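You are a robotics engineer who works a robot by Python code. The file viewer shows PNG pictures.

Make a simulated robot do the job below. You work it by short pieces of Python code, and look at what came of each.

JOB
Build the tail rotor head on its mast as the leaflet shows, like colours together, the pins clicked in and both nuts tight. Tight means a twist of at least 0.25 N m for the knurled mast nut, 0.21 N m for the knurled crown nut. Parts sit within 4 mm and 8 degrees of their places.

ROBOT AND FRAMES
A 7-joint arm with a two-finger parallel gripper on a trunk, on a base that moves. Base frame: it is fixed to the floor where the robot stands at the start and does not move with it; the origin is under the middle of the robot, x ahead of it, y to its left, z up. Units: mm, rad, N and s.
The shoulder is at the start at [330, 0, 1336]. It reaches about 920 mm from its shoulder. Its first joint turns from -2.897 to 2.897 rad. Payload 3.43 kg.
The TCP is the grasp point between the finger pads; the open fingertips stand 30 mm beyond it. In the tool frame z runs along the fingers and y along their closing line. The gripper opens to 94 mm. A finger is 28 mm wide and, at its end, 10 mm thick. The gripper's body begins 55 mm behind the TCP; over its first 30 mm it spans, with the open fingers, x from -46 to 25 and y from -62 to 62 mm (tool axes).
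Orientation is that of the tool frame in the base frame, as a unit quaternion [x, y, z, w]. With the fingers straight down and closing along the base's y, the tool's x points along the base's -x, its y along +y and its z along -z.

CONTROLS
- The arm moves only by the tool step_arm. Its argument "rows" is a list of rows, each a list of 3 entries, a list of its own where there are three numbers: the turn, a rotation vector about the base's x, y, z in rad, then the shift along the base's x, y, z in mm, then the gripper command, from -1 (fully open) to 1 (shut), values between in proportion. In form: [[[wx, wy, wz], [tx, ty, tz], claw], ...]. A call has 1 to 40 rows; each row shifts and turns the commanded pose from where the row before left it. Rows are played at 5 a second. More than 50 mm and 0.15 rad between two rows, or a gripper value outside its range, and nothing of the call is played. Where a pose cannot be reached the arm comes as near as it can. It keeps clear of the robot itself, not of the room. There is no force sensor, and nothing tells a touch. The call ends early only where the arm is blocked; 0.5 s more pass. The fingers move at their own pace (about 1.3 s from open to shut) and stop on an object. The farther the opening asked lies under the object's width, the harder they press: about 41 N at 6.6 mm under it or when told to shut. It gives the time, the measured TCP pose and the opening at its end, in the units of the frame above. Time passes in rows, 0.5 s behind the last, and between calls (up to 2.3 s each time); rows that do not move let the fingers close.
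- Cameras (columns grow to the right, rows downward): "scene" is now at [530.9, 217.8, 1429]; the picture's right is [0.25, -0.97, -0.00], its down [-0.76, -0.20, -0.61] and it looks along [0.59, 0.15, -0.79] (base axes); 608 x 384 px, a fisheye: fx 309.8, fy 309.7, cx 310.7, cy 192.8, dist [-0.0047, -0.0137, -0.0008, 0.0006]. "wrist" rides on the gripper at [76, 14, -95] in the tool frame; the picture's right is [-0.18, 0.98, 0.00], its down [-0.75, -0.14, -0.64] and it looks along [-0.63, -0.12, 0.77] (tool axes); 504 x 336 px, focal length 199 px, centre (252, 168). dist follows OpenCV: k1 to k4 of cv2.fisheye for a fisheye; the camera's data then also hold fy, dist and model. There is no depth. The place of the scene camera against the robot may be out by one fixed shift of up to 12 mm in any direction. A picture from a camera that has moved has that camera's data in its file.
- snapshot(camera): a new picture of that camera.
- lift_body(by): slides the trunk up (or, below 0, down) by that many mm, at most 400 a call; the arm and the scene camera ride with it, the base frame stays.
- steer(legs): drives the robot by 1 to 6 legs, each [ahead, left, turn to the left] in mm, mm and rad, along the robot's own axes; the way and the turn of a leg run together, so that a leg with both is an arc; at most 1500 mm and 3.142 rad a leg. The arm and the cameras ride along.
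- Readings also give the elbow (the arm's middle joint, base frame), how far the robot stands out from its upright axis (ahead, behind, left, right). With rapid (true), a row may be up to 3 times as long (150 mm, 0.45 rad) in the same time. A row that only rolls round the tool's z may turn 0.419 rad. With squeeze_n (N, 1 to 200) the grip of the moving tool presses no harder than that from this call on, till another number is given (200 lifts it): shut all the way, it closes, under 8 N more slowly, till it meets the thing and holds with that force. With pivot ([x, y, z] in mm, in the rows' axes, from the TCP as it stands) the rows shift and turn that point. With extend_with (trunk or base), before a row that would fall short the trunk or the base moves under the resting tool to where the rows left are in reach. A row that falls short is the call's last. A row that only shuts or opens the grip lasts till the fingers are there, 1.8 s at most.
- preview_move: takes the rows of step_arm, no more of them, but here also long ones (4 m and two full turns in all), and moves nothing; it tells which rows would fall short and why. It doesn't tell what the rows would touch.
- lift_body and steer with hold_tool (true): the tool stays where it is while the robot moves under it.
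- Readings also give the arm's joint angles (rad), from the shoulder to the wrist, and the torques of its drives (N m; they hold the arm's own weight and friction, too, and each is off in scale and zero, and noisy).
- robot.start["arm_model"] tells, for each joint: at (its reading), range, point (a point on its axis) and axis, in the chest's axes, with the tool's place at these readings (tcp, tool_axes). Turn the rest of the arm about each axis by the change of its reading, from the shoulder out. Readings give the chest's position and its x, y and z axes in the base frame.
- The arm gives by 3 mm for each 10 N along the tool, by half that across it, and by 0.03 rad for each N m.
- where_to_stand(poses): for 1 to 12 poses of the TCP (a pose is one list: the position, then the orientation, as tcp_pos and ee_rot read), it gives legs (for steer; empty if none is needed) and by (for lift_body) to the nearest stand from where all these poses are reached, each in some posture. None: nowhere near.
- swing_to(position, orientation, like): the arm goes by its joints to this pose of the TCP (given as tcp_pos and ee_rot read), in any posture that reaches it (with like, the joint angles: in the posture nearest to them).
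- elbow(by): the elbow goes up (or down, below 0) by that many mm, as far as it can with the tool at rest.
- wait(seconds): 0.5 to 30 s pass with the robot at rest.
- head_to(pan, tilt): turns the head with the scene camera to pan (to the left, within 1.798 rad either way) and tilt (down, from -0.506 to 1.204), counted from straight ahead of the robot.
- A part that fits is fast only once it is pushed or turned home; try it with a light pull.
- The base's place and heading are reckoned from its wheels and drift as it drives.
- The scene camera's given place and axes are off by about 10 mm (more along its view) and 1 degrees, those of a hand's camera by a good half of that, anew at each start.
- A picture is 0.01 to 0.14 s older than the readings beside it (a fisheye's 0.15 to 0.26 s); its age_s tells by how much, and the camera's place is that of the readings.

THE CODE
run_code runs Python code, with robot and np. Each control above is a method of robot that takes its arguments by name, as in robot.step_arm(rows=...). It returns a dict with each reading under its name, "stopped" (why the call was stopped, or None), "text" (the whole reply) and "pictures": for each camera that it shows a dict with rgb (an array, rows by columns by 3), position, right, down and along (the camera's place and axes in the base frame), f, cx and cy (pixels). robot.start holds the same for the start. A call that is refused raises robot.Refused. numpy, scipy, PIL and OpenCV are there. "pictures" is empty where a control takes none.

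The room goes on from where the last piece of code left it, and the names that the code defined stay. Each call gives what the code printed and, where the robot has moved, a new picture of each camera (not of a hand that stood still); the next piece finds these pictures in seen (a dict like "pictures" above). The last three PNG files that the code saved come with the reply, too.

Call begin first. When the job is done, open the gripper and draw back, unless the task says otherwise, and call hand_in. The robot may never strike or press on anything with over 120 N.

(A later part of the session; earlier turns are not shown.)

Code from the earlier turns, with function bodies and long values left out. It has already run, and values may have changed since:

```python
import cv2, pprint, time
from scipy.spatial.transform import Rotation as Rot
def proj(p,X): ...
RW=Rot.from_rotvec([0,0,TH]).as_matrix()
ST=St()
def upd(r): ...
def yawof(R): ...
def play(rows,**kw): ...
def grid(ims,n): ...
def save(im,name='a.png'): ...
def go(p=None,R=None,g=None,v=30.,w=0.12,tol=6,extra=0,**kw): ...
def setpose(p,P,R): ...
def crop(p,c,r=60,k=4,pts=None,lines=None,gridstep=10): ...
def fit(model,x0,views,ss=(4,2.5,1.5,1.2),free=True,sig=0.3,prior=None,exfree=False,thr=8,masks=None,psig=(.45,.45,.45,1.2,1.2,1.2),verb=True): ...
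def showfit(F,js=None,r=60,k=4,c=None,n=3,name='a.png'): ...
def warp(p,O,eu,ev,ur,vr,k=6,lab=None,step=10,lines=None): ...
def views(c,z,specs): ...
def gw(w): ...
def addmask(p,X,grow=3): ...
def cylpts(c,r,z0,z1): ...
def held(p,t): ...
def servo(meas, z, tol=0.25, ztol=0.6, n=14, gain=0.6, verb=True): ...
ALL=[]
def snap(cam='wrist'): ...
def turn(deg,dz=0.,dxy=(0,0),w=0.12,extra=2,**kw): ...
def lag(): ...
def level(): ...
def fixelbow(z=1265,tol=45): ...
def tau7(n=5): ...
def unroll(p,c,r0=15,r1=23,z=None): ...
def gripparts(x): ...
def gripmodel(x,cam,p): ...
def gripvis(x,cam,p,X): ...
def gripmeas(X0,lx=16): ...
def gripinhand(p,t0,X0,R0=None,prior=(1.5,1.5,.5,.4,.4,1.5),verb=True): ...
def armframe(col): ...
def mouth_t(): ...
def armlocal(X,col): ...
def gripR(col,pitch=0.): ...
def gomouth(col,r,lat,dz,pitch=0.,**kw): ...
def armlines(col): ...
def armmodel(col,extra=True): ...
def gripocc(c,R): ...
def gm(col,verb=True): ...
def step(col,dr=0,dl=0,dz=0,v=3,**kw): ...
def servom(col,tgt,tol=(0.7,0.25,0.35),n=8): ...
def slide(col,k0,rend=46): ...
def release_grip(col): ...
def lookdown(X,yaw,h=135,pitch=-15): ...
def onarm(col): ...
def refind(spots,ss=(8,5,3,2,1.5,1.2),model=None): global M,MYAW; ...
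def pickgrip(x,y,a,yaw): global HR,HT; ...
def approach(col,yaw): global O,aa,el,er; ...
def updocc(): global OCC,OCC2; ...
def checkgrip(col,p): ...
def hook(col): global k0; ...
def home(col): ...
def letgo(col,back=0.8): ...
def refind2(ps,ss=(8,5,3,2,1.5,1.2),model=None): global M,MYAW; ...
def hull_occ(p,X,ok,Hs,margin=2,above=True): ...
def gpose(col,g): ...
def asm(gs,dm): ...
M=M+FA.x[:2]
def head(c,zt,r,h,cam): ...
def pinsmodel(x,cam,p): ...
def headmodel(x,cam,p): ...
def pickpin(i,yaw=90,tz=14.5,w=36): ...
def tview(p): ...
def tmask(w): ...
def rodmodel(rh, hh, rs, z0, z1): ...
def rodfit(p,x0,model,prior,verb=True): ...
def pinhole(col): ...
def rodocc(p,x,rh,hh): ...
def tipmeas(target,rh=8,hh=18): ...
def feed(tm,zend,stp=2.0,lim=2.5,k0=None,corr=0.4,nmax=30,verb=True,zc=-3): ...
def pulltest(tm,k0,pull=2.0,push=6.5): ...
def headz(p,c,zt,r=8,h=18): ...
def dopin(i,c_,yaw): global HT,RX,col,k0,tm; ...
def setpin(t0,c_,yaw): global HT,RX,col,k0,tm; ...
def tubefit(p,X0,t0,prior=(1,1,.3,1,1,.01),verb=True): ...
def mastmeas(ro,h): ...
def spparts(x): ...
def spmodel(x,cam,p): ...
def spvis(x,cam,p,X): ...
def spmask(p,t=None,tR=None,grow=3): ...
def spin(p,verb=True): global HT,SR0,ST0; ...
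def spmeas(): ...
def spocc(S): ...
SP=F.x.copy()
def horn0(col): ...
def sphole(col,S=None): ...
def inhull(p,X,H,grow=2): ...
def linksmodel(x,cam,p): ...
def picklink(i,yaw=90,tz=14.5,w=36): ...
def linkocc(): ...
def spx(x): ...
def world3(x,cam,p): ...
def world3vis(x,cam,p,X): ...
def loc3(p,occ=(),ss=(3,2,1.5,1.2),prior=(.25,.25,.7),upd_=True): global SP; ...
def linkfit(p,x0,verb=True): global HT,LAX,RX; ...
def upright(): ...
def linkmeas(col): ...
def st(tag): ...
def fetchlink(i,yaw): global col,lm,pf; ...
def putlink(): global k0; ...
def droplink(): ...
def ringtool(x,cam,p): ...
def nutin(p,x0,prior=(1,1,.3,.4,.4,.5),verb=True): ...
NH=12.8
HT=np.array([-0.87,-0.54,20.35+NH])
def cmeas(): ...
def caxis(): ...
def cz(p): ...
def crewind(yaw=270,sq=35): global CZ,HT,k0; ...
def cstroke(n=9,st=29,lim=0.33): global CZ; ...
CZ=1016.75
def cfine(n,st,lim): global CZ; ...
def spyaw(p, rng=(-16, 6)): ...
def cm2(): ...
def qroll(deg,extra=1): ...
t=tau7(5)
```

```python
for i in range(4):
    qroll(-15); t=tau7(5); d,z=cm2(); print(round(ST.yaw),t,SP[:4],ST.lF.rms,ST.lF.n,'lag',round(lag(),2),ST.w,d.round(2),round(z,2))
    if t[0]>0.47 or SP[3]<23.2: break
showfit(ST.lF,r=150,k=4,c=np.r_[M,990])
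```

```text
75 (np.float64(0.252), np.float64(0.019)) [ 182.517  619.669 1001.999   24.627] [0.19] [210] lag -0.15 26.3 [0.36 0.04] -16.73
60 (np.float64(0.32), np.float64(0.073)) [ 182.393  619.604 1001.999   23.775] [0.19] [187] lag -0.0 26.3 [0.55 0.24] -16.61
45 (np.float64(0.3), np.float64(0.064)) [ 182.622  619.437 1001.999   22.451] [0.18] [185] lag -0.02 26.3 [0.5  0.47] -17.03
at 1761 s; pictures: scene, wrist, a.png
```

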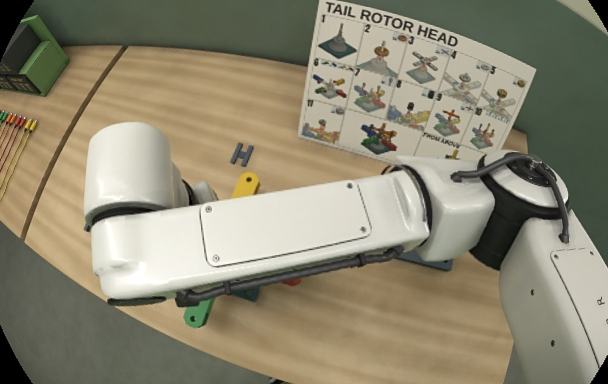

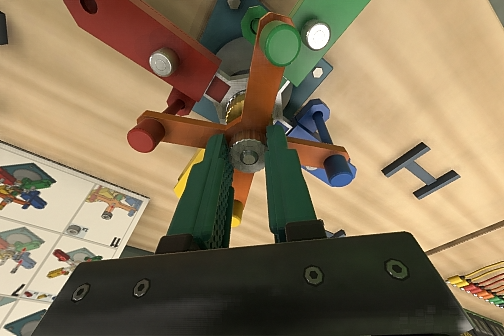

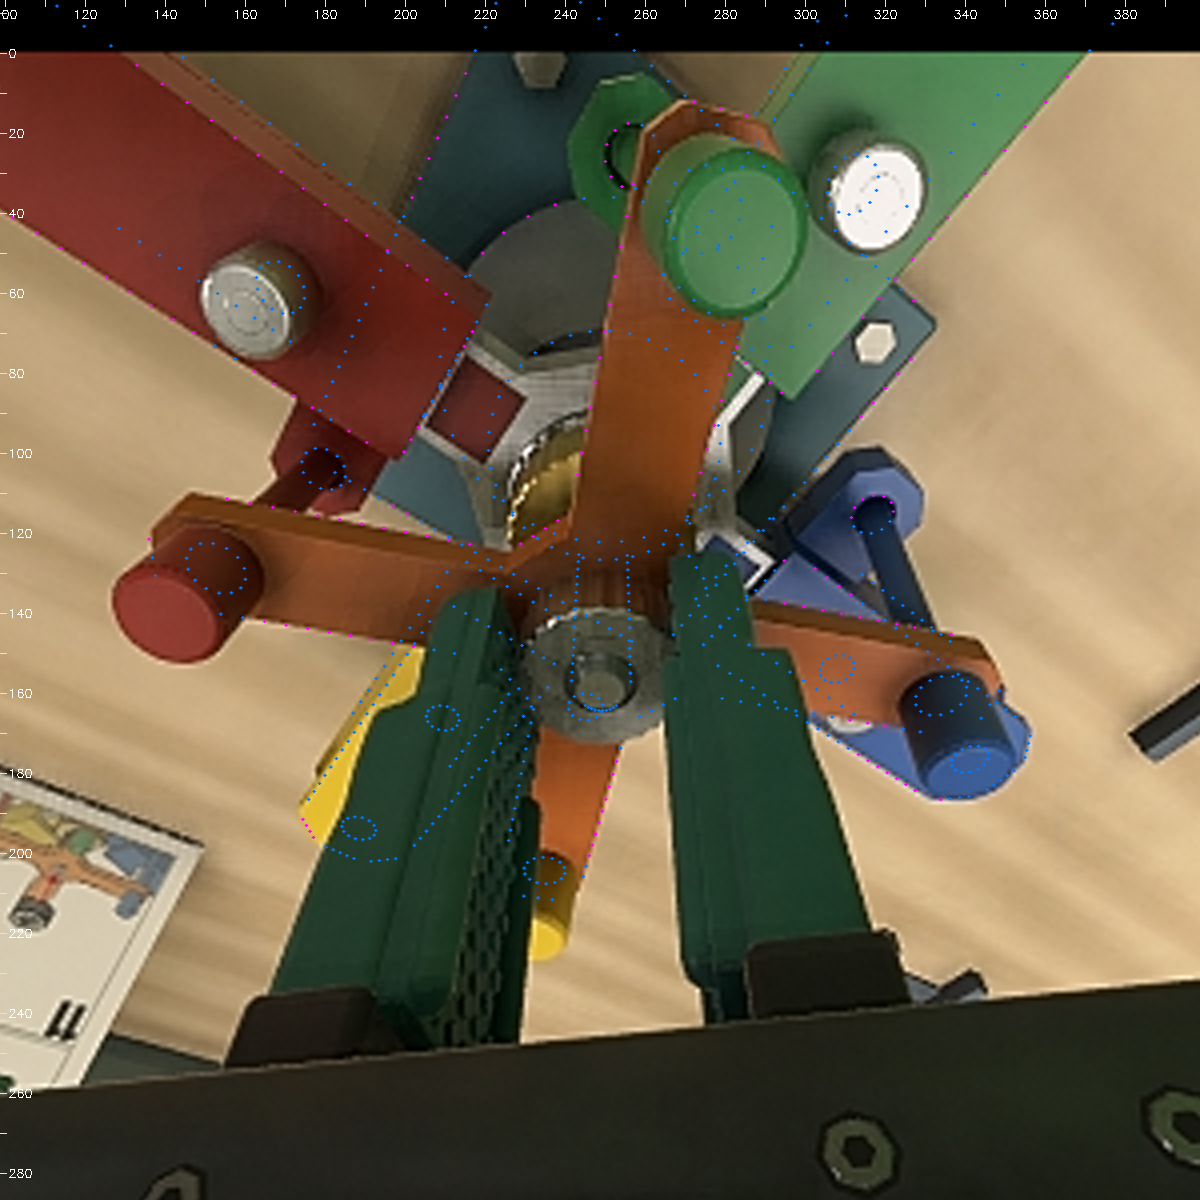

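```python
qroll(1.0); go(g=gw(42),extra=2,tol=9); go(ST.cp+[0,0,4],v=2,tol=9)
HT=np.array([0,-0.5,26.]); turn(SP[3]+45.4-ST.yaw); fixelbow(); go(g=gw(66),extra=2)
CZ=1015.0
def saxis():
    p=snap(); addmask(p,cylpts(M,14,CZ-NH,CZ),2); p0=(p['P'].copy(),p['R'].copy())
    loc3(p,ss=(5,3,2),prior=(.2,.2,2.)); setpose(p,*p0)
    F=loc3(p,ss=(2.5,1.5,1.2),prior=(.2,.2,1.)); ST.lp=p; ST.lF=F; ST.k=p['P']-ST.cp
    ST.da=(SP[3]+45.4-np.degrees(yawof(p['R']))+45)%90-45
    return SP[:2]-held(p,[0,-0.5,26])[:2],p['P'][2]
servo(saxis,1037,tol=0.4,ztol=1,n=4); print(SP[:4],ST.da,ST.lF.rms,ST.lF.n)
showfit(ST.lF,r=150,k=4,c=np.r_[M,990])
```

```text
servo 4 need [-0.68  0.11] z 1036.79 P-cmd [-0.2 -1.1  1.3]
[ 182.731  619.464 1001.999   22.845] 0.5633974419550043 [0.19] [242]
at 1769 s; pictures: scene, wrist, a.png
```

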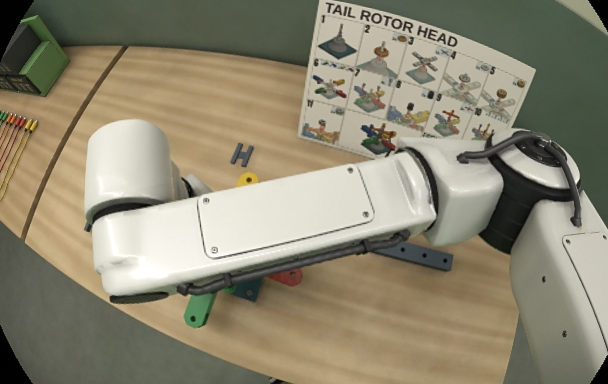

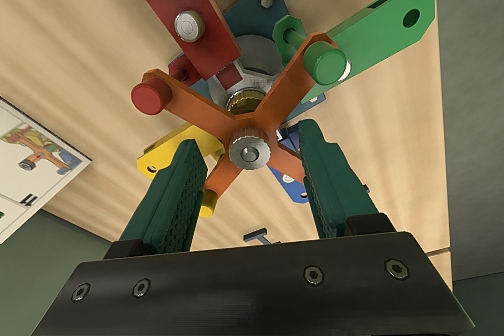

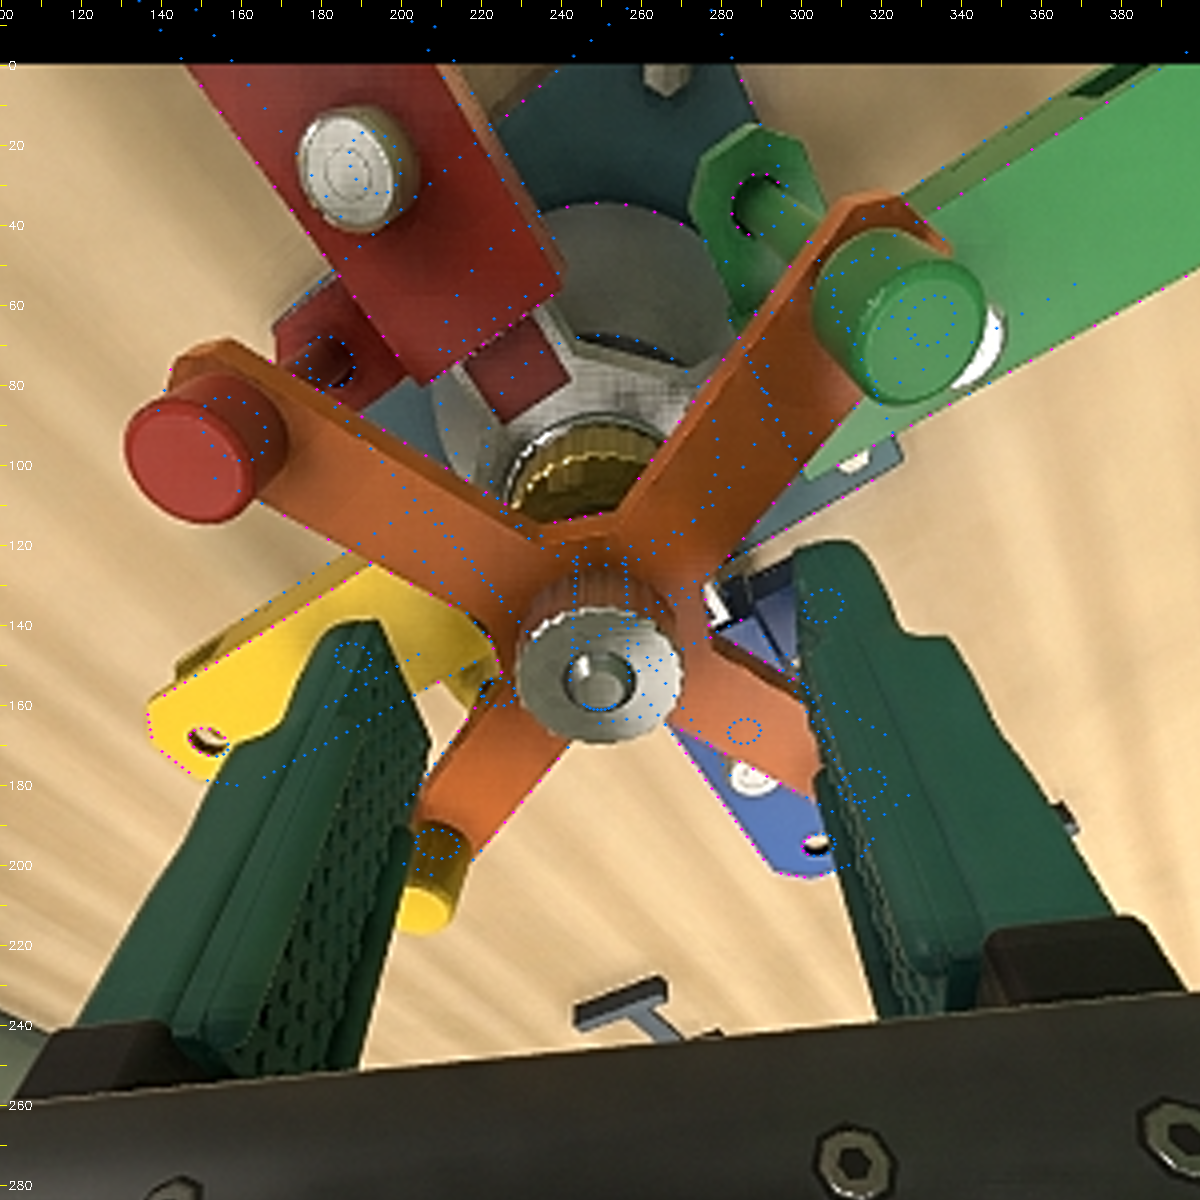

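```python
turn(ST.da); servo(saxis,1024.5,tol=0.35,ztol=0.8,n=6); print(SP[:4],ST.da,'tau open',tau7(4))
go(g=gw(57),extra=2); go(g=1.0,squeeze_n=28,extra=2,tol=9); d,z=saxis(); print('w',ST.w,SP[:4],ST.da,tau7(4))
for i in range(4):
    turn(2.8,w=0.03); t=tau7(3); d,z=saxis(); print(round(ST.yaw,1),t,SP[:4],'da',round(ST.da,2),'lag',round(lag(),2),ST.w,d.round(2))
    if t[0]<-0.6 or SP[3]>32.5: break
showfit(ST.lF,r=150,k=4,c=np.r_[M,990])
```

```text
servo 6 need [0.61 0.08] z 1024.62 P-cmd [-1.2 -0.3  1.7]
[ 182.49   619.508 1001.999   22.861] 0.09043013990584825 tau open (np.float64(0.088), np.float64(0.033))
w 52.4 [ 182.552  619.461 1001.999   23.035] 0.33157515136389293 (np.float64(0.09), np.float64(0.043))
71.2 (np.float64(0.027), np.float64(0.074)) [ 182.526  619.582 1001.999   25.903] da 0.26 lag -0.18 52.3 [0.1  0.05]
74.0 (np.float64(-0.03), np.float64(0.024)) [ 182.625  619.567 1001.999   28.706] da 0.24 lag -0.15 52.3 [0.13 0.04]
76.8 (np.float64(0.023), np.float64(0.04)) [ 182.648  619.578 1001.999   31.504] da 0.25 lag -0.16 52.3 [0.16 0.06]
79.6 (np.float64(-0.073), np.float64(0.052)) [ 182.708  619.584 1001.999   34.227] da 0.21 lag -0.2 52.3 [0.13 0.04]
at 1791 s; pictures: scene, wrist, a.png
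```

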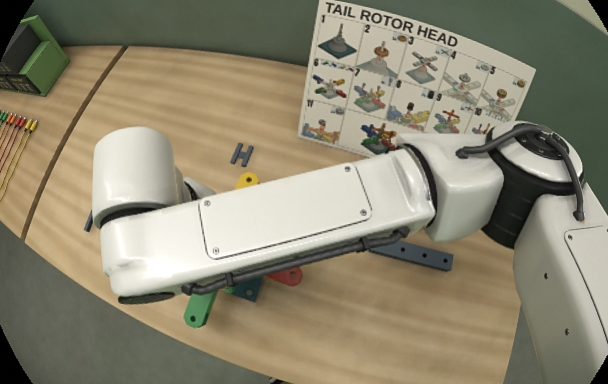

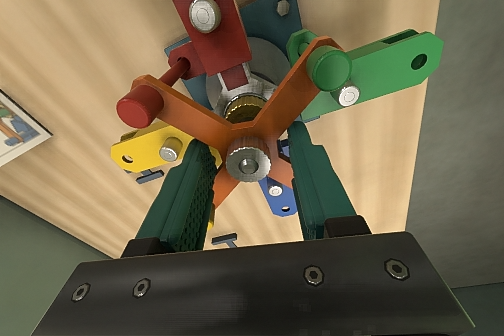

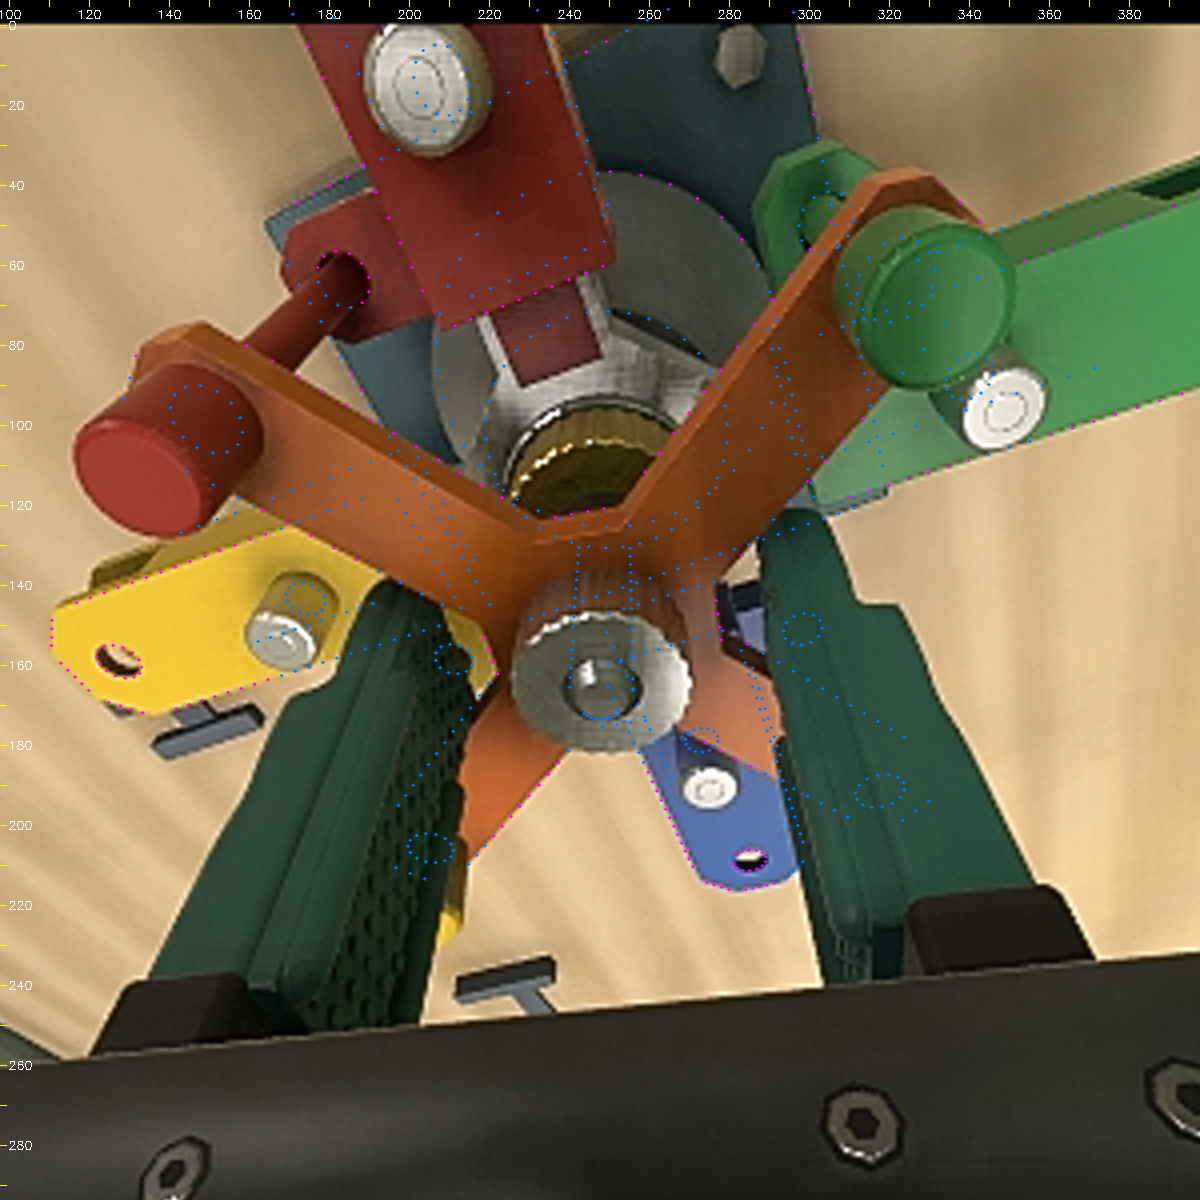

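```python
def tonut(yaw=250,sq=45):
    global HT,CZ
    go(g=gw(64),extra=2,tol=9); go(ST.cp+[0,0,1038-ST.lp['P'][2]],v=4,extra=1,tol=9); go(g=gw(42),extra=1)
    HT=np.array([0,-0.5,26.]); turn(yaw-ST.yaw,w=0.14); fixelbow()
    def f():
        saxis(); return M-held(ST.lp,[0,-0.5,26])[:2],ST.lp['P'][2]
    servo(f,CZ+20.3,tol=0.35,ztol=0.5,n=8,gain=0.5); print('nut top seen',round(cz(ST.lp),2),'spider',SP[:4],'tau open',tau7(6))
    p=ST.lp; ST.k0=p['P']-ST.cp; t=p['R'].T@(np.r_[M,CZ-NH]-p['P']); HT=np.array([t[0],-0.5,t[2]])
    go(g=1.0,squeeze_n=sq,extra=2,tol=9); print('w',ST.w,'HT',HT)
def qstep(deg,n=8):
    qroll(-deg); t=tau7(n); d,z=cm2(); print(round(ST.yaw),t,SP[:4],ST.lF.rms,ST.lF.n,'lag',round(lag(),2),ST.w,d.round(2),round(z,2)); return t[0]
tonut(250); qstep(45)
```

```text
elbow 1357.5 -> 1277.5
servo 3 need [-0.14  0.19] z 1035.37 P-cmd [ 0.7 -0.6  0.3]
nut top seen 1014.43 spider [ 183.03   620.097 1001.999   34.175] tau open (np.float64(0.118), np.float64(0.04))
w 26.5 HT [ 0.123 -0.5   33.166]
205 (np.float64(0.255), np.float64(0.068)) [ 183.04   619.616 1001.999   32.706] [0.19] [213] lag 0.27 26.4 [-0.1   0.04] -16.73
at 1812 s; pictures: scene, wrist
```

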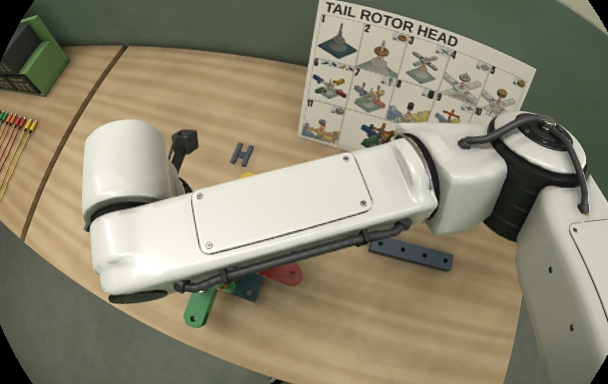

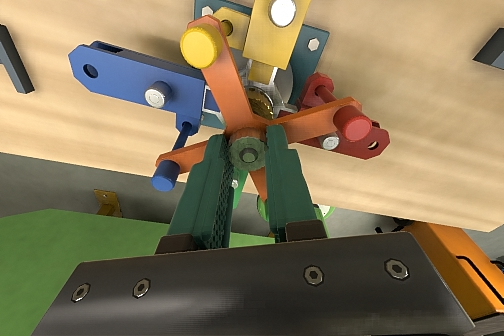

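```python
for i in range(3):
    t=qstep(45)
    if t>0.42 or SP[3]<27: break
print('nut top',cz(ST.lp))
```

```text
160 (np.float64(0.269), np.float64(0.047)) [ 182.951  619.678 1001.999   31.904] [0.2] [204] lag 0.16 26.6 [ 0.79 -0.34] -16.18
115 (np.float64(0.216), np.float64(0.078)) [ 182.633  619.698 1001.999   30.712] [0.16] [215] lag 0.06 26.5 [-0.06  0.23] -16.3
70 (np.float64(0.288), np.float64(0.037)) [ 182.415  619.59  1001.999   29.962] [0.19] [197] lag 0.16 26.9 [0.77 0.96] -16.34
nut top 1014.9755131828463
at 1827 s; pictures: scene, wrist
```

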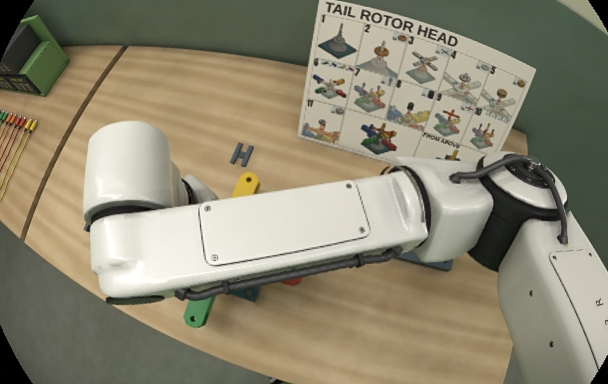

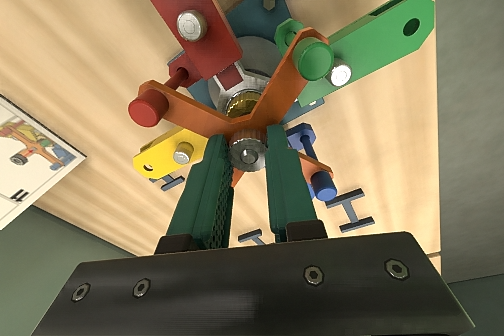

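```python
sel=[p_ for p_ in ALL[-60:] if p_['w']<28]
print(len(sel),[(round(np.degrees(yawof(p_['R']))%360),p_['w']) for p_ in sel])
ims=[]
for p_ in sel[-12:]:
    q=tview(p_); im=warp(q,[0,-0.5,20.3],[0,1,0],[1,0,0],(-17,17),(-17,25),9,step=100)
    im=np.ascontiguousarray(im); cv2.putText(im,'%d %.1f'%(round(np.degrees(yawof(p_['R']))%360),p_['w']),(5,30),0,0.7,(255,255,0),2); ims.append(im)
save(grid(ims,4)); print(ST.r['text'])
```

```text
30 [(241, 26.8), (212, 26.8), (183, 26.8), (154, 26.8), (125, 26.8), (96, 26.8), (67, 26.8), (38, 26.8), (9, 26.8), (256, 26.6), (241, 26.5), (225, 26.5), (210, 26.5), (195, 26.5), (181, 26.5), (165, 26.5), (150, 26.5), (135, 26.3), (121, 26.3), (105, 26.2), (105, 26.2), (105, 26.2), (90, 26.2), (75, 26.3), (60, 26.3), (45, 26.3), (205, 26.4), (160, 26.6), (115, 26.5), (70, 26.9)]
time_s: 1826.9
tcp_pos: [1304.4, 538.5, 1035.5]
ee_rot: [-0.171, 0.985, 0.001, 0.001]
width: 26.9
joint angles: [-0.073, 1.0, -1.67, 2.059, 1.018, -1.747, 0.888]
joint torques: [-3.77, 18.02, 7.05, 4.61, -0.25, 0.09, 0.24]
elbow: [1102.5, 260.1, 1201.3]
trunk travel left (down, up): [-600.0, 10.0]
robot x, y, heading: [651.9, 710.6, -0.879]
stands out: [721.0, 450.0, 440.0, 337.0]
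chest position: [863.2, 459.0, 1404.9]
chest axes: [[0.6391, -0.7692, -0.0002], [0.7692, 0.6391, -0.0001], [0.0002, -0.0001, 1.0]]
head pan, tilt: [0.302, 1.201]
at 1827 s; pictures: a.png
```

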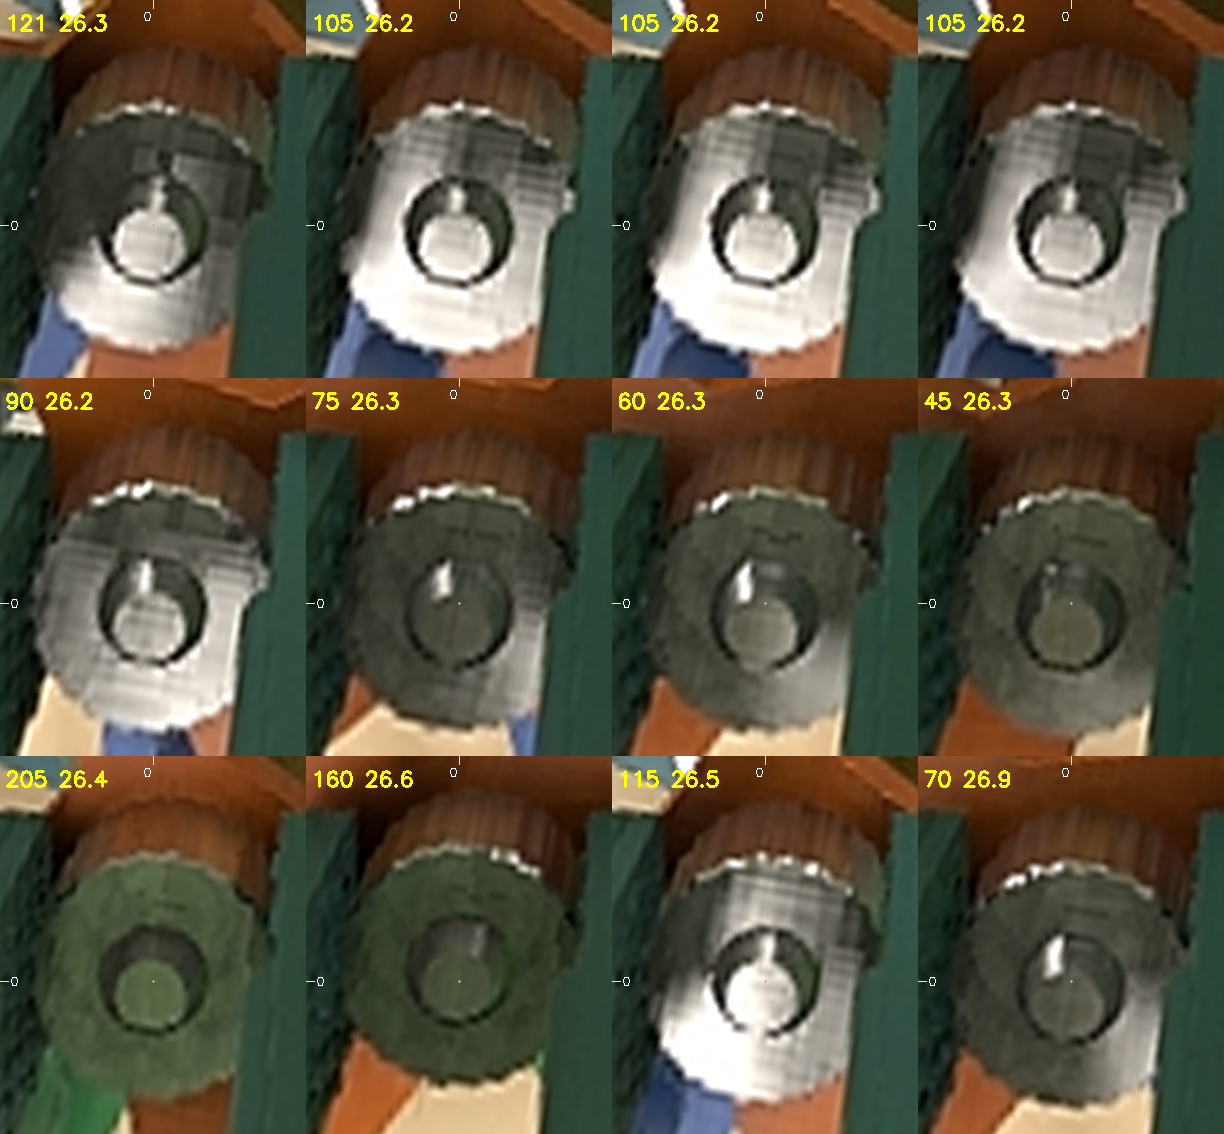

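```python
from scipy.ndimage import map_coordinates,gaussian_filter1d
def knurl(p_,c=None):
    q=tview(p_)
    if c is None: c=nutin(p_,[0.0,-0.5,20.3,13.37,6.11,13.1],prior=(1.5,1,1,.02,.02,.02),verb=False).x[:3]
    a=np.radians(np.arange(-38,58,0.5)); g=p_['rgb'].astype(float).sum(2); v=0
    for dz in np.linspace(2.5,10.5,9):
        X=np.stack([c[0]+13.4*np.cos(a),c[1]+13.4*np.sin(a),c[2]+dz+0*a],1); uv=proj(q,X); v=v+map_coordinates(g,[uv[:,1],uv[:,0]],order=3)
    v=np.log(v); v-=gaussian_filter1d(v,14,mode='nearest'); return a,v*np.hanning(len(a))
sel=[p_ for p_ in ALL[-130:] if 25<p_['w']<28]
KS=[knurl(p_) for p_ in sel]
Ns=np.arange(14,50); pw=np.array([[abs((v*np.exp(-1j*n*a)).sum()) for n in Ns] for a,v in KS]).mean(0); print(dict(zip(Ns.tolist(),pw.round(2).tolist())))
N=Ns[pw.argmax()]; print('N',N)
for p_,(a,v) in list(zip(sel,KS))[-42:]:
    s=(v*np.exp(-1j*N*a)).sum(); print(round(np.degrees(yawof(p_['R']))%360,1),p_['w'],'amp',round(abs(s),2),'phase deg',round(-np.degrees(np.angle(s))/N%(360/N),1))
```

```text
{14: 0.82, 15: 1.12, 16: 1.45, 17: 1.74, 18: 1.96, 19: 2.06, 20: 2.06, 21: 2.01, 22: 1.97, 23: 2.0, 24: 2.07, 25: 2.11, 26: 2.09, 27: 1.96, 28: 1.76, 29: 1.56, 30: 1.4, 31: 1.28, 32: 1.17, 33: 1.06, 34: 0.96, 35: 0.9, 36: 0.9, 37: 0.9, 38: 0.9, 39: 0.89, 40: 0.86, 41: 0.8, 42: 0.72, 43: 0.64, 44: 0.61, 45: 0.67, 46: 0.79, 47: 0.93, 48: 1.05, 49: 1.14}
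N 25
67.4 26.1 amp 4.43 phase deg 13.4
38.9 26.1 amp 3.95 phase deg 12.0
9.3 26.1 amp 1.89 phase deg 2.7
241.6 26.6 amp 3.23 phase deg 4.8
212.5 26.6 amp 0.41 phase deg 4.3
183.7 26.6 amp 2.01 phase deg 9.4
154.2 26.6 amp 3.21 phase deg 4.9
125.3 26.6 amp 1.87 phase deg 4.0
96.2 26.6 amp 0.72 phase deg 4.6
67.5 26.6 amp 3.12 phase deg 4.4
38.1 26.6 amp 1.51 phase deg 4.3
9.5 26.5 amp 2.31 phase deg 10.9
241.2 26.8 amp 3.73 phase deg 10.4
212.2 26.8 amp 0.98 phase deg 10.6
183.0 26.8 amp 2.47 phase deg 13.4
153.9 26.8 amp 3.84 phase deg 11.4
125.1 26.8 amp 1.94 phase deg 10.2
96.2 26.8 amp 1.17 phase deg 11.0
67.3 26.8 amp 4.91 phase deg 10.7
38.0 26.8 amp 3.23 phase deg 9.3
8.9 26.8 amp 1.67 phase deg 13.0
255.8 26.6 amp 2.76 phase deg 2.5
240.6 26.5 amp 3.01 phase deg 1.8
225.4 26.5 amp 2.36 phase deg 1.2
210.4 26.5 amp 0.04 phase deg 4.0
195.4 26.5 amp 1.92 phase deg 5.7
180.9 26.5 amp 2.69 phase deg 5.5
165.3 26.5 amp 2.59 phase deg 3.8
150.4 26.5 amp 3.5 phase deg 1.9
135.4 26.3 amp 2.7 phase deg 14.3
120.9 26.3 amp 1.44 phase deg 13.3
105.3 26.2 amp 0.04 phase deg 10.5
105.1 26.2 amp 0.38 phase deg 8.6
105.1 26.2 amp 0.25 phase deg 9.3
90.3 26.2 amp 1.88 phase deg 11.9
75.2 26.3 amp 2.8 phase deg 10.6
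60.3 26.3 amp 4.83 phase deg 10.1
45.3 26.3 amp 5.54 phase deg 8.4
204.8 26.4 amp 1.27 phase deg 10.5
159.7 26.6 amp 2.96 phase deg 8.5
114.6 26.5 amp 1.11 phase deg 11.9
69.7 26.9 amp 3.89 phase deg 10.0
at 1827 s; pictures: none, as the robot has not moved
```

```python
def phase(p_,N=24):
    a,v=knurl(p_); s=(v*np.exp(-1j*N*a)).sum(); return round(abs(s),2),round(-np.degrees(np.angle(s))/N%(360/N),1)
print(phase(ST.lp))
for i in range(6):
    qroll(-4); t=tau7(5); d,z=cm2(); print(round(np.degrees(yawof(ST.lp['R'])),1),t,'spider',SP[3].round(2),'lag',round(lag(),2),ST.w,'knurl',phase(ST.lp))
```

```text
(np.float64(4.29), np.float64(9.7))
65.9 (np.float64(0.236), np.float64(0.022)) spider 29.67 lag 0.31 26.8 knurl (np.float64(4.02), np.float64(6.3))
62.0 (np.float64(0.22), np.float64(0.039)) spider 29.62 lag 0.43 26.6 knurl (np.float64(4.29), np.float64(2.3))
58.0 (np.float64(0.226), np.float64(0.047)) spider 29.33 lag 0.38 26.4 knurl (np.float64(5.27), np.float64(13.5))
53.8 (np.float64(0.288), np.float64(0.057)) spider 28.47 lag 0.26 26.4 knurl (np.float64(6.08), np.float64(10.1))
49.9 (np.float64(0.276), np.float64(0.099)) spider 27.26 lag 0.28 26.2 knurl (np.float64(5.07), np.float64(7.6))
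46.1 (np.float64(0.326), np.float64(0.108)) spider 26.3 lag 0.52 26.2 knurl (np.float64(4.39), np.float64(5.3))
at 1846 s; pictures: scene, wrist
```

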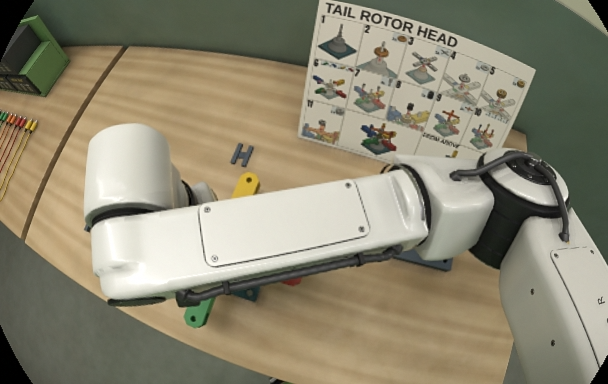

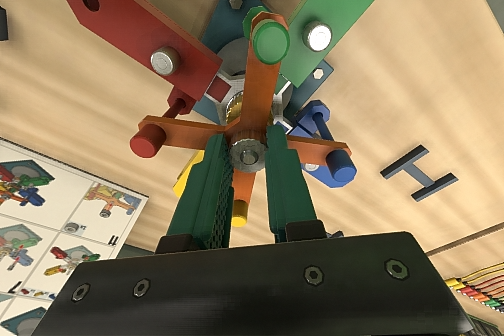

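```python
def wphase(p_,N=24,zt=None):
    zt=CZ if zt is None else zt
    c=p_['R'].T@(np.r_[M,zt]-p_['P'])
    c=nutin(p_,np.r_[c,13.37,6.11,13.1],prior=(1,1,1,.02,.02,.02),verb=False).x[:3]
    a,v=knurl(p_,c); s=(v*np.exp(-1j*N*a)).sum(); ph=-np.degrees(np.angle(s))/N
    ax=p_['R']@np.array([np.cos(np.radians(ph)),np.sin(np.radians(ph)),0]); return round(abs(s),2),round(ph%(360/N),1),round(np.degrees(np.arctan2(ax[1],ax[0]))%(360/N),1),(held(p_,c)-np.r_[M,0]).round(2)
for p_ in ALL[-44:]:
    print(round(np.degrees(yawof(p_['R']))%360,1),p_['w'],round(p_['P'][2],1),wphase(p_))
```

```text
195.4 26.5 1035.4 (np.float64(1.84), np.float64(6.0), np.float64(9.4), array([   0.47,    0.01, 1015.77]))
180.9 26.5 1034.6 (np.float64(2.57), np.float64(5.9), np.float64(10.0), array([  -0.09,    0.06, 1015.07]))
165.3 26.5 1035.4 (np.float64(1.95), np.float64(3.5), np.float64(11.8), array([   0.24,    0.18, 1015.36]))
150.4 26.5 1035.1 (np.float64(2.95), np.float64(1.2), np.float64(14.3), array([  -0.06,    0.2 , 1015.11]))
135.4 26.3 1035.5 (np.float64(2.38), np.float64(14.3), np.float64(1.1), array([  -0.45,    0.39, 1014.92]))
120.9 26.3 1035.3 (np.float64(0.99), np.float64(13.8), np.float64(2.2), array([  -0.26,    0.13, 1015.42]))
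105.3 26.2 1035.2 (np.float64(0.41), np.float64(3.2), np.float64(12.1), array([  -0.15,   -0.11, 1015.45]))
105.1 26.2 1035.3 (np.float64(0.28), np.float64(5.1), np.float64(10.1), array([  -0.15,   -0.2 , 1015.46]))
105.1 26.2 1035.3 (np.float64(0.29), np.float64(3.7), np.float64(11.5), array([  -0.12,   -0.21, 1015.49]))
90.3 26.2 1035.2 (np.float64(1.98), np.float64(11.9), np.float64(3.4), array([  -0.06,   -0.05, 1015.36]))
75.2 26.3 1035.2 (np.float64(3.05), np.float64(10.4), np.float64(4.8), array([  -0.36,   -0.09, 1015.43]))
60.3 26.3 1035.4 (np.float64(5.35), np.float64(9.6), np.float64(5.7), array([   0.01,    0.44, 1014.83]))
45.3 26.3 1034.9 (np.float64(5.9), np.float64(8.0), np.float64(7.3), array([  -0.48,   -0.41, 1015.66]))
67.7 66.3 1039.4 (np.float64(1.35), np.float64(0.8), np.float64(6.9), array([  -0.3 ,   -0.59, 1015.75]))
67.7 66.3 1037.7 (np.float64(1.6), np.float64(0.9), np.float64(6.8), array([  -0.33,   -0.44, 1015.68]))
67.7 66.3 1037.5 (np.float64(1.41), np.float64(0.9), np.float64(6.7), array([  -0.41,   -0.68, 1015.88]))
67.7 66.3 1037.3 (np.float64(1.21), np.float64(1.4), np.float64(6.3), array([  -0.35,   -0.6 , 1015.84]))
67.7 66.3 1036.8 (np.float64(1.18), np.float64(0.9), np.float64(6.8), array([  -0.31,   -0.69, 1015.8 ]))
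68.2 66.3 1036.5 (np.float64(1.55), np.float64(1.3), np.float64(6.9), array([  -0.34,   -0.77, 1015.84]))
68.2 66.3 1027.1 (np.float64(1.25), np.float64(0.7), np.float64(7.5), array([  -0.22,   -0.22, 1015.21]))
68.2 66.3 1024.3 (np.float64(2.16), np.float64(0.6), np.float64(7.5), array([  -0.39,   -0.31, 1015.35]))
68.2 66.3 1024.9 (np.float64(1.93), np.float64(0.4), np.float64(7.7), array([  -0.38,   -0.32, 1015.44]))
68.2 66.3 1024.5 (np.float64(1.04), np.float64(0.6), np.float64(7.6), array([  -0.36,   -0.38, 1015.46]))
68.2 66.3 1025.1 (np.float64(0.98), np.float64(1.1), np.float64(7.1), array([  -0.32,   -0.4 , 1015.61]))
68.2 66.3 1024.6 (np.float64(2.23), np.float64(0.8), np.float64(7.3), array([  -0.46,   -0.39, 1015.55]))
68.1 52.4 1024.9 (np.float64(1.45), np.float64(0.2), np.float64(7.9), array([  -0.3 ,   -0.34, 1015.51]))
71.0 52.3 1024.8 (np.float64(1.66), np.float64(0.5), np.float64(10.5), array([  -0.37,   -0.3 , 1015.55]))
73.9 52.3 1024.8 (np.float64(1.76), np.float64(0.8), np.float64(13.1), array([  -0.22,   -0.17, 1015.42]))
76.7 52.3 1024.8 (np.float64(2.13), np.float64(0.3), np.float64(1.3), array([  -0.29,   -0.3 , 1015.51]))
79.4 52.3 1024.8 (np.float64(2.33), np.float64(0.8), np.float64(3.6), array([  -0.2 ,   -0.29, 1015.6 ]))
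249.6 42.2 1037.4 (np.float64(1.96), np.float64(6.5), np.float64(3.1), array([   0.4 ,    0.72, 1015.43]))
249.6 42.2 1035.8 (np.float64(1.44), np.float64(7.6), np.float64(2.0), array([   0.5 ,    0.69, 1015.47]))
249.6 42.2 1035.7 (np.float64(1.48), np.float64(7.5), np.float64(2.1), array([   0.49,    0.74, 1015.5 ]))
249.6 42.2 1035.4 (np.float64(2.13), np.float64(7.2), np.float64(2.4), array([   0.49,    0.72, 1015.52]))
204.8 26.4 1035.4 (np.float64(1.14), np.float64(10.4), np.float64(14.4), array([   0.35,    0.12, 1015.23]))
159.7 26.6 1036.0 (np.float64(2.42), np.float64(8.2), np.float64(1.6), array([   0.09,    0.19, 1014.73]))
114.6 26.5 1035.9 (np.float64(1.19), np.float64(12.2), np.float64(12.5), array([  -0.1 ,    0.01, 1015.28]))
69.7 26.9 1035.8 (np.float64(4.31), np.float64(9.7), np.float64(0.1), array([  -0.4 ,   -0.21, 1015.43]))
65.9 26.8 1035.7 (np.float64(4.05), np.float64(6.1), np.float64(14.8), array([  -0.12,    0.03, 1015.  ]))
62.0 26.6 1035.8 (np.float64(4.17), np.float64(2.1), np.float64(14.9), array([  -0.32,   -0.03, 1015.3 ]))
58.0 26.4 1035.6 (np.float64(5.34), np.float64(13.4), np.float64(14.6), array([  -0.17,    0.33, 1014.92]))
53.8 26.4 1035.4 (np.float64(6.15), np.float64(10.1), np.float64(13.7), array([  -0.37,    0.1 , 1014.99]))
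49.9 26.2 1035.4 (np.float64(5.06), np.float64(7.6), np.float64(12.2), array([  -0.22,   -0.28, 1015.23]))
46.1 26.2 1035.2 (np.float64(4.36), np.float64(5.3), np.float64(10.7), array([  -0.39,   -0.4 , 1015.43]))
at 1846 s; pictures: none, as the robot has not moved
```

```python
def tseries(n):
    t=[ST.tau[6]]; ts=[ST.r['time_s']]
    for i in range(n): upd(robot.wait(seconds=0.5)); t.append(ST.tau[6]); ts.append(ST.r['time_s'])
    return np.array(t),np.array(ts)-ts[0]
print('now',tseries(6)[0])
for i in range(4):
    qroll(-3,extra=0); t,ts=tseries(6); d,z=cm2(); print(round(np.degrees(yawof(ST.lp['R'])),1),t,t.mean().round(2),'spider',SP[3].round(2),'lag',round(lag(),2),ST.w,'knurl',wphase(ST.lp)[:3])
    if SP[3]<22.5: break
print(ts)
```

```text
now [0.19 0.22 0.22 0.23 0.31 0.19 0.23]
42.7 [0.5  0.36 0.27 0.34 0.28 0.33 0.25] 0.33 spider 25.48 lag 0.11 26.5 knurl (np.float64(3.92), np.float64(2.9), np.float64(9.8))
40.1 [0.5  0.36 0.22 0.3  0.26 0.21 0.32] 0.31 spider 24.89 lag 0.48 26.6 knurl (np.float64(4.28), np.float64(1.0), np.float64(9.1))
37.0 [0.55 0.42 0.32 0.31 0.3  0.25 0.36] 0.36 spider 24.33 lag 0.47 26.8 knurl (np.float64(4.14), np.float64(13.4), np.float64(8.6))
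34.0 [0.39 0.39 0.3  0.29 0.26 0.24 0.26] 0.3 spider 24.0 lag 0.42 26.8 knurl (np.float64(3.84), np.float64(11.3), np.float64(7.7))
[0.  0.5 1.  1.5 2.1 2.6 3.1]
at 1863 s; pictures: scene, wrist
```

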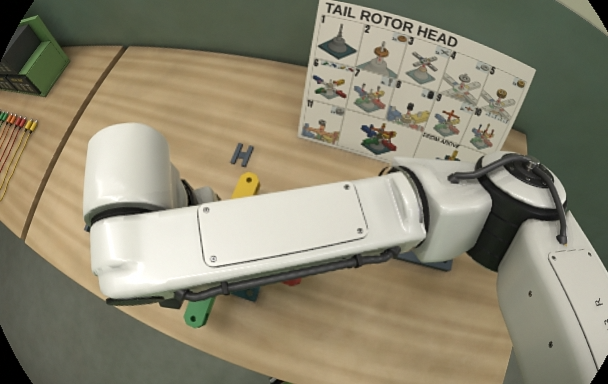

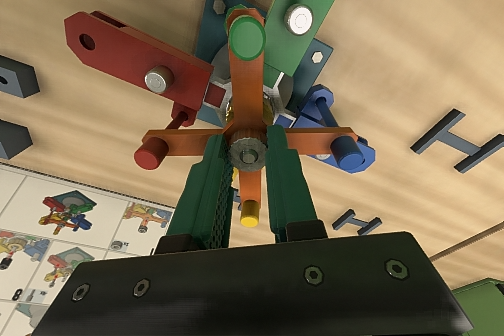

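```python
def tospider():
    global HT
    go(g=gw(42),extra=2,tol=9); go(ST.cp+[0,0,4],v=2,tol=9)
    HT=np.array([0,-0.5,26.]); turn(SP[3]+45.7-ST.yaw); fixelbow(); go(g=gw(66),extra=2)
    servo(saxis,1037,tol=0.6,ztol=1,n=3); turn(ST.da); servo(saxis,1024.5,tol=0.4,ztol=0.8,n=6,gain=0.5); print(SP[:4],ST.da,'tau open',tau7(4),wphase(ST.lp)[:3])
    go(g=gw(57),extra=2); go(g=1.0,squeeze_n=28,extra=2,tol=9); d,z=saxis(); print('w',ST.w,SP[:4],ST.da)
CZ=1015.2
tospider()
for i in range(8):
    a=min(2.0,34.6-SP[3])
    if a<0.3: break
    turn(a,w=0.018,extra=0); t,ts=tseries(3); d,z=saxis(); print(round(ST.yaw,1),t,SP[:4],'da',round(ST.da,2),'lag',round(lag(),2),ST.w,wphase(ST.lp)[:3])
    if t[0]<-0.9: break
```

```text
servo 2 need [0.4 0.1] z 1036.42 P-cmd [-1.4 -1.   0.5]
servo 4 need [ 0.06 -0.  ] z 1024.06 P-cmd [-1.5 -0.8  0.2]
[ 182.649  619.494 1001.999   24.014] -0.31486071188994913 tau open (np.float64(0.115), np.float64(0.039)) (np.float64(1.25), np.float64(2.1), np.float64(7.6))
w 52.7 [ 182.575  619.508 1001.999   24.404] 0.273265850641053
71.4 [-0.31 -0.1  -0.03  0.  ] [ 182.713  619.493 1001.999   26.267] da 0.23 lag 0.07 52.7 (np.float64(1.23), np.float64(1.5), np.float64(9.9))
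73.4 [-0.36 -0.07 -0.02  0.05] [ 182.659  619.537 1001.999   28.461] da 0.24 lag 0.25 52.3 (np.float64(1.37), np.float64(1.7), np.float64(11.9))
75.4 [-0.31 -0.07  0.06 -0.04] [ 182.664  619.577 1001.999   30.375] da 0.22 lag 0.19 52.3 (np.float64(1.71), np.float64(2.3), np.float64(13.3))
77.4 [-0.25 -0.05 -0.09  0.05] [ 182.692  619.552 1001.999   32.313] da 0.2 lag 0.14 52.3 (np.float64(1.69), np.float64(2.6), np.float64(14.9))
79.4 [-0.42 -0.08 -0.01  0.07] [ 182.664  619.551 1001.999   34.186] da 0.22 lag 0.0 52.3 (np.float64(2.22), np.float64(2.9), np.float64(1.5))
79.8 [-0.16 -0.08 -0.05 -0.01] [ 182.746  619.55  1001.999   34.563] da 0.22 lag -0.04 52.3 (np.float64(2.16), np.float64(3.0), np.float64(1.7))
at 1891 s; pictures: scene, wrist
```

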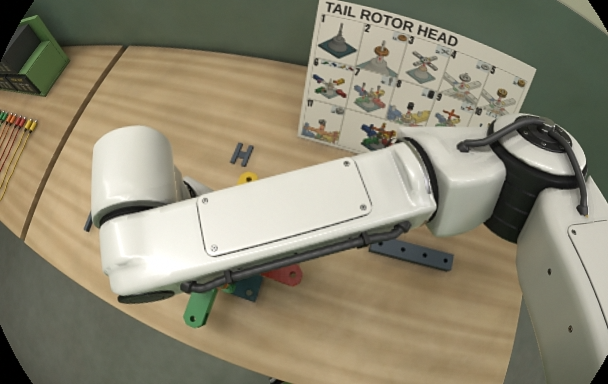

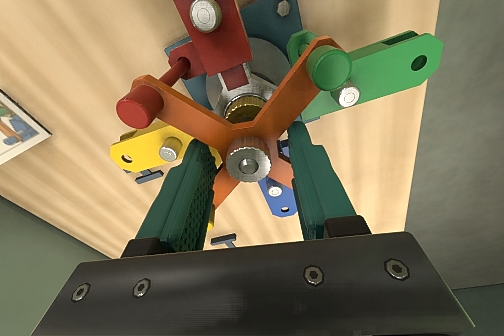

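```python
tonut(85,sq=200); print(wphase(ST.lp)[:3]); LOG=[]
def sstep(a):
    qroll(-a,extra=0); t,ts=tseries(3); d,z=cm2(); w=wphase(ST.lp); LOG.append((ST.yaw,t[0],SP[3],w[2],ST.w))
    print(round(np.degrees(yawof(ST.lp['R'])),1),t,'spider',SP[3].round(2),'lag',round(lag(),2),ST.w,'knurl',w[:3])
for i in range(8):
    sstep(5)
    if SP[3]<31.0: break
```

```text
servo 4 need [0.15 0.21] z 1035.93 P-cmd [-1.7 -0.7  0.9]
nut top seen 1015.22 spider [ 182.819  619.579 1001.999   34.571] tau open (np.float64(0.077), np.float64(0.025))
w 26.5 HT [-0.23  -0.5   33.528]
(np.float64(1.82), np.float64(8.8), np.float64(1.4))
80.5 [0.6  0.32 0.31 0.25] spider 33.4 lag 0.5 26.3 knurl (np.float64(3.06), np.float64(5.4), np.float64(0.1))
75.4 [0.5  0.39 0.3  0.18] spider 32.53 lag 0.39 26.7 knurl (np.float64(4.85), np.float64(1.4), np.float64(14.0))
70.5 [0.44 0.38 0.27 0.27] spider 31.94 lag 0.49 26.9 knurl (np.float64(5.19), np.float64(12.2), np.float64(13.3))
65.4 [0.36 0.44 0.23 0.21] spider 31.56 lag 0.42 26.6 knurl (np.float64(5.33), np.float64(8.1), np.float64(12.4))
60.3 [0.31 0.29 0.22 0.2 ] spider 31.34 lag 0.34 26.5 knurl (np.float64(4.82), np.float64(3.1), np.float64(12.3))
55.4 [0.34 0.32 0.24 0.29] spider 31.01 lag 0.41 26.2 knurl (np.float64(5.63), np.float64(12.7), np.float64(12.7))
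50.4 [0.54 0.38 0.32 0.2 ] spider 30.15 lag 0.45 26.3 knurl (np.float64(5.92), np.float64(9.2), np.float64(11.3))
at 1917 s; pictures: scene, wrist
```

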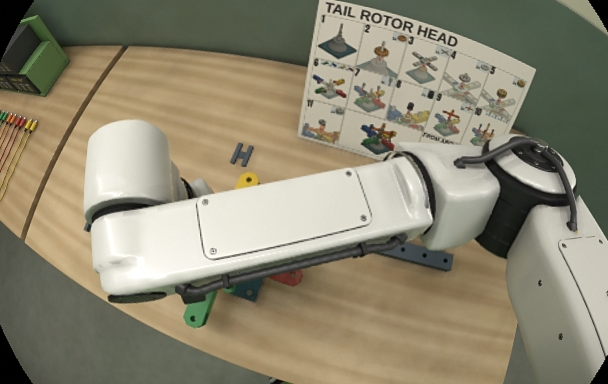

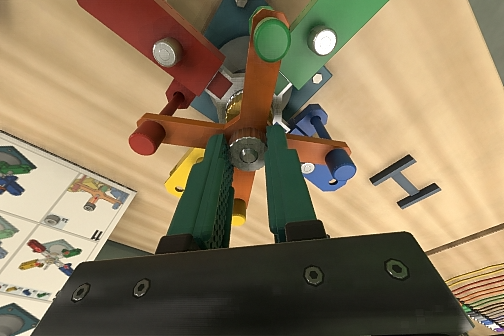

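```python
sstep(4.5)
print('rest',tau7(4))
go(g=gw(44),extra=3,tol=9); print('open',tau7(6)); go(ST.cp+[0,0,35],v=7,extra=1,tol=9); go(g=gw(94),extra=2); level(); fixelbow()
ps=views(np.r_[M,0],1072,[(45,22,0),(-10,22,0),(110,22,0),(165,22,0),(225,22,0),(275,22,0)])
for p in ps:
    addmask(p,cylpts(M,14,CZ-NH,CZ),2); F=loc3(p,ss=(4,2.5,1.5,1.2),prior=(.2,.2,1.)); print(SP[:4],F.rms,F.n,F.dd.round(1))
save(grid([crop(p,proj(p,np.r_[M,980][None])[0],125,2) for p in ps],3))
```

```text
45.9 [0.6  0.39 0.3  0.23] spider 29.01 lag 0.4 26.2 knurl (np.float64(4.62), np.float64(5.9), np.float64(10.0))
rest (np.float64(0.285), np.float64(0.059))
open (np.float64(0.082), np.float64(0.034))
[ 182.586  619.498 1001.999   28.927] [0.24] [280] [-1.  -0.4  1.1  1.4 -1.2  0.6]
[ 182.616  619.548 1001.999   28.803] [0.19] [271] [-0.3  1.4 -0.  -0.4  0.   6.5]
[ 182.623  619.639 1001.999   28.989] [0.18] [250] [-0.6 -0.2  0.5 -0.2 -0.1 -0.4]
[ 182.847  619.624 1001.999   28.91 ] [0.2] [263] [-0.3 -0.5  0.4 -1.2 -0.7 -0.6]
[ 183.082  619.781 1001.999   28.952] [0.24] [288] [ 0.7  0.5 -0.2 -1.7  0.6 -0.8]
[ 183.013  619.859 1001.999   28.895] [0.19] [313] [ 0.3  1.2  0.6 -0.5  1.2 -0.6]
at 1942 s; pictures: scene, wrist, a.png
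```

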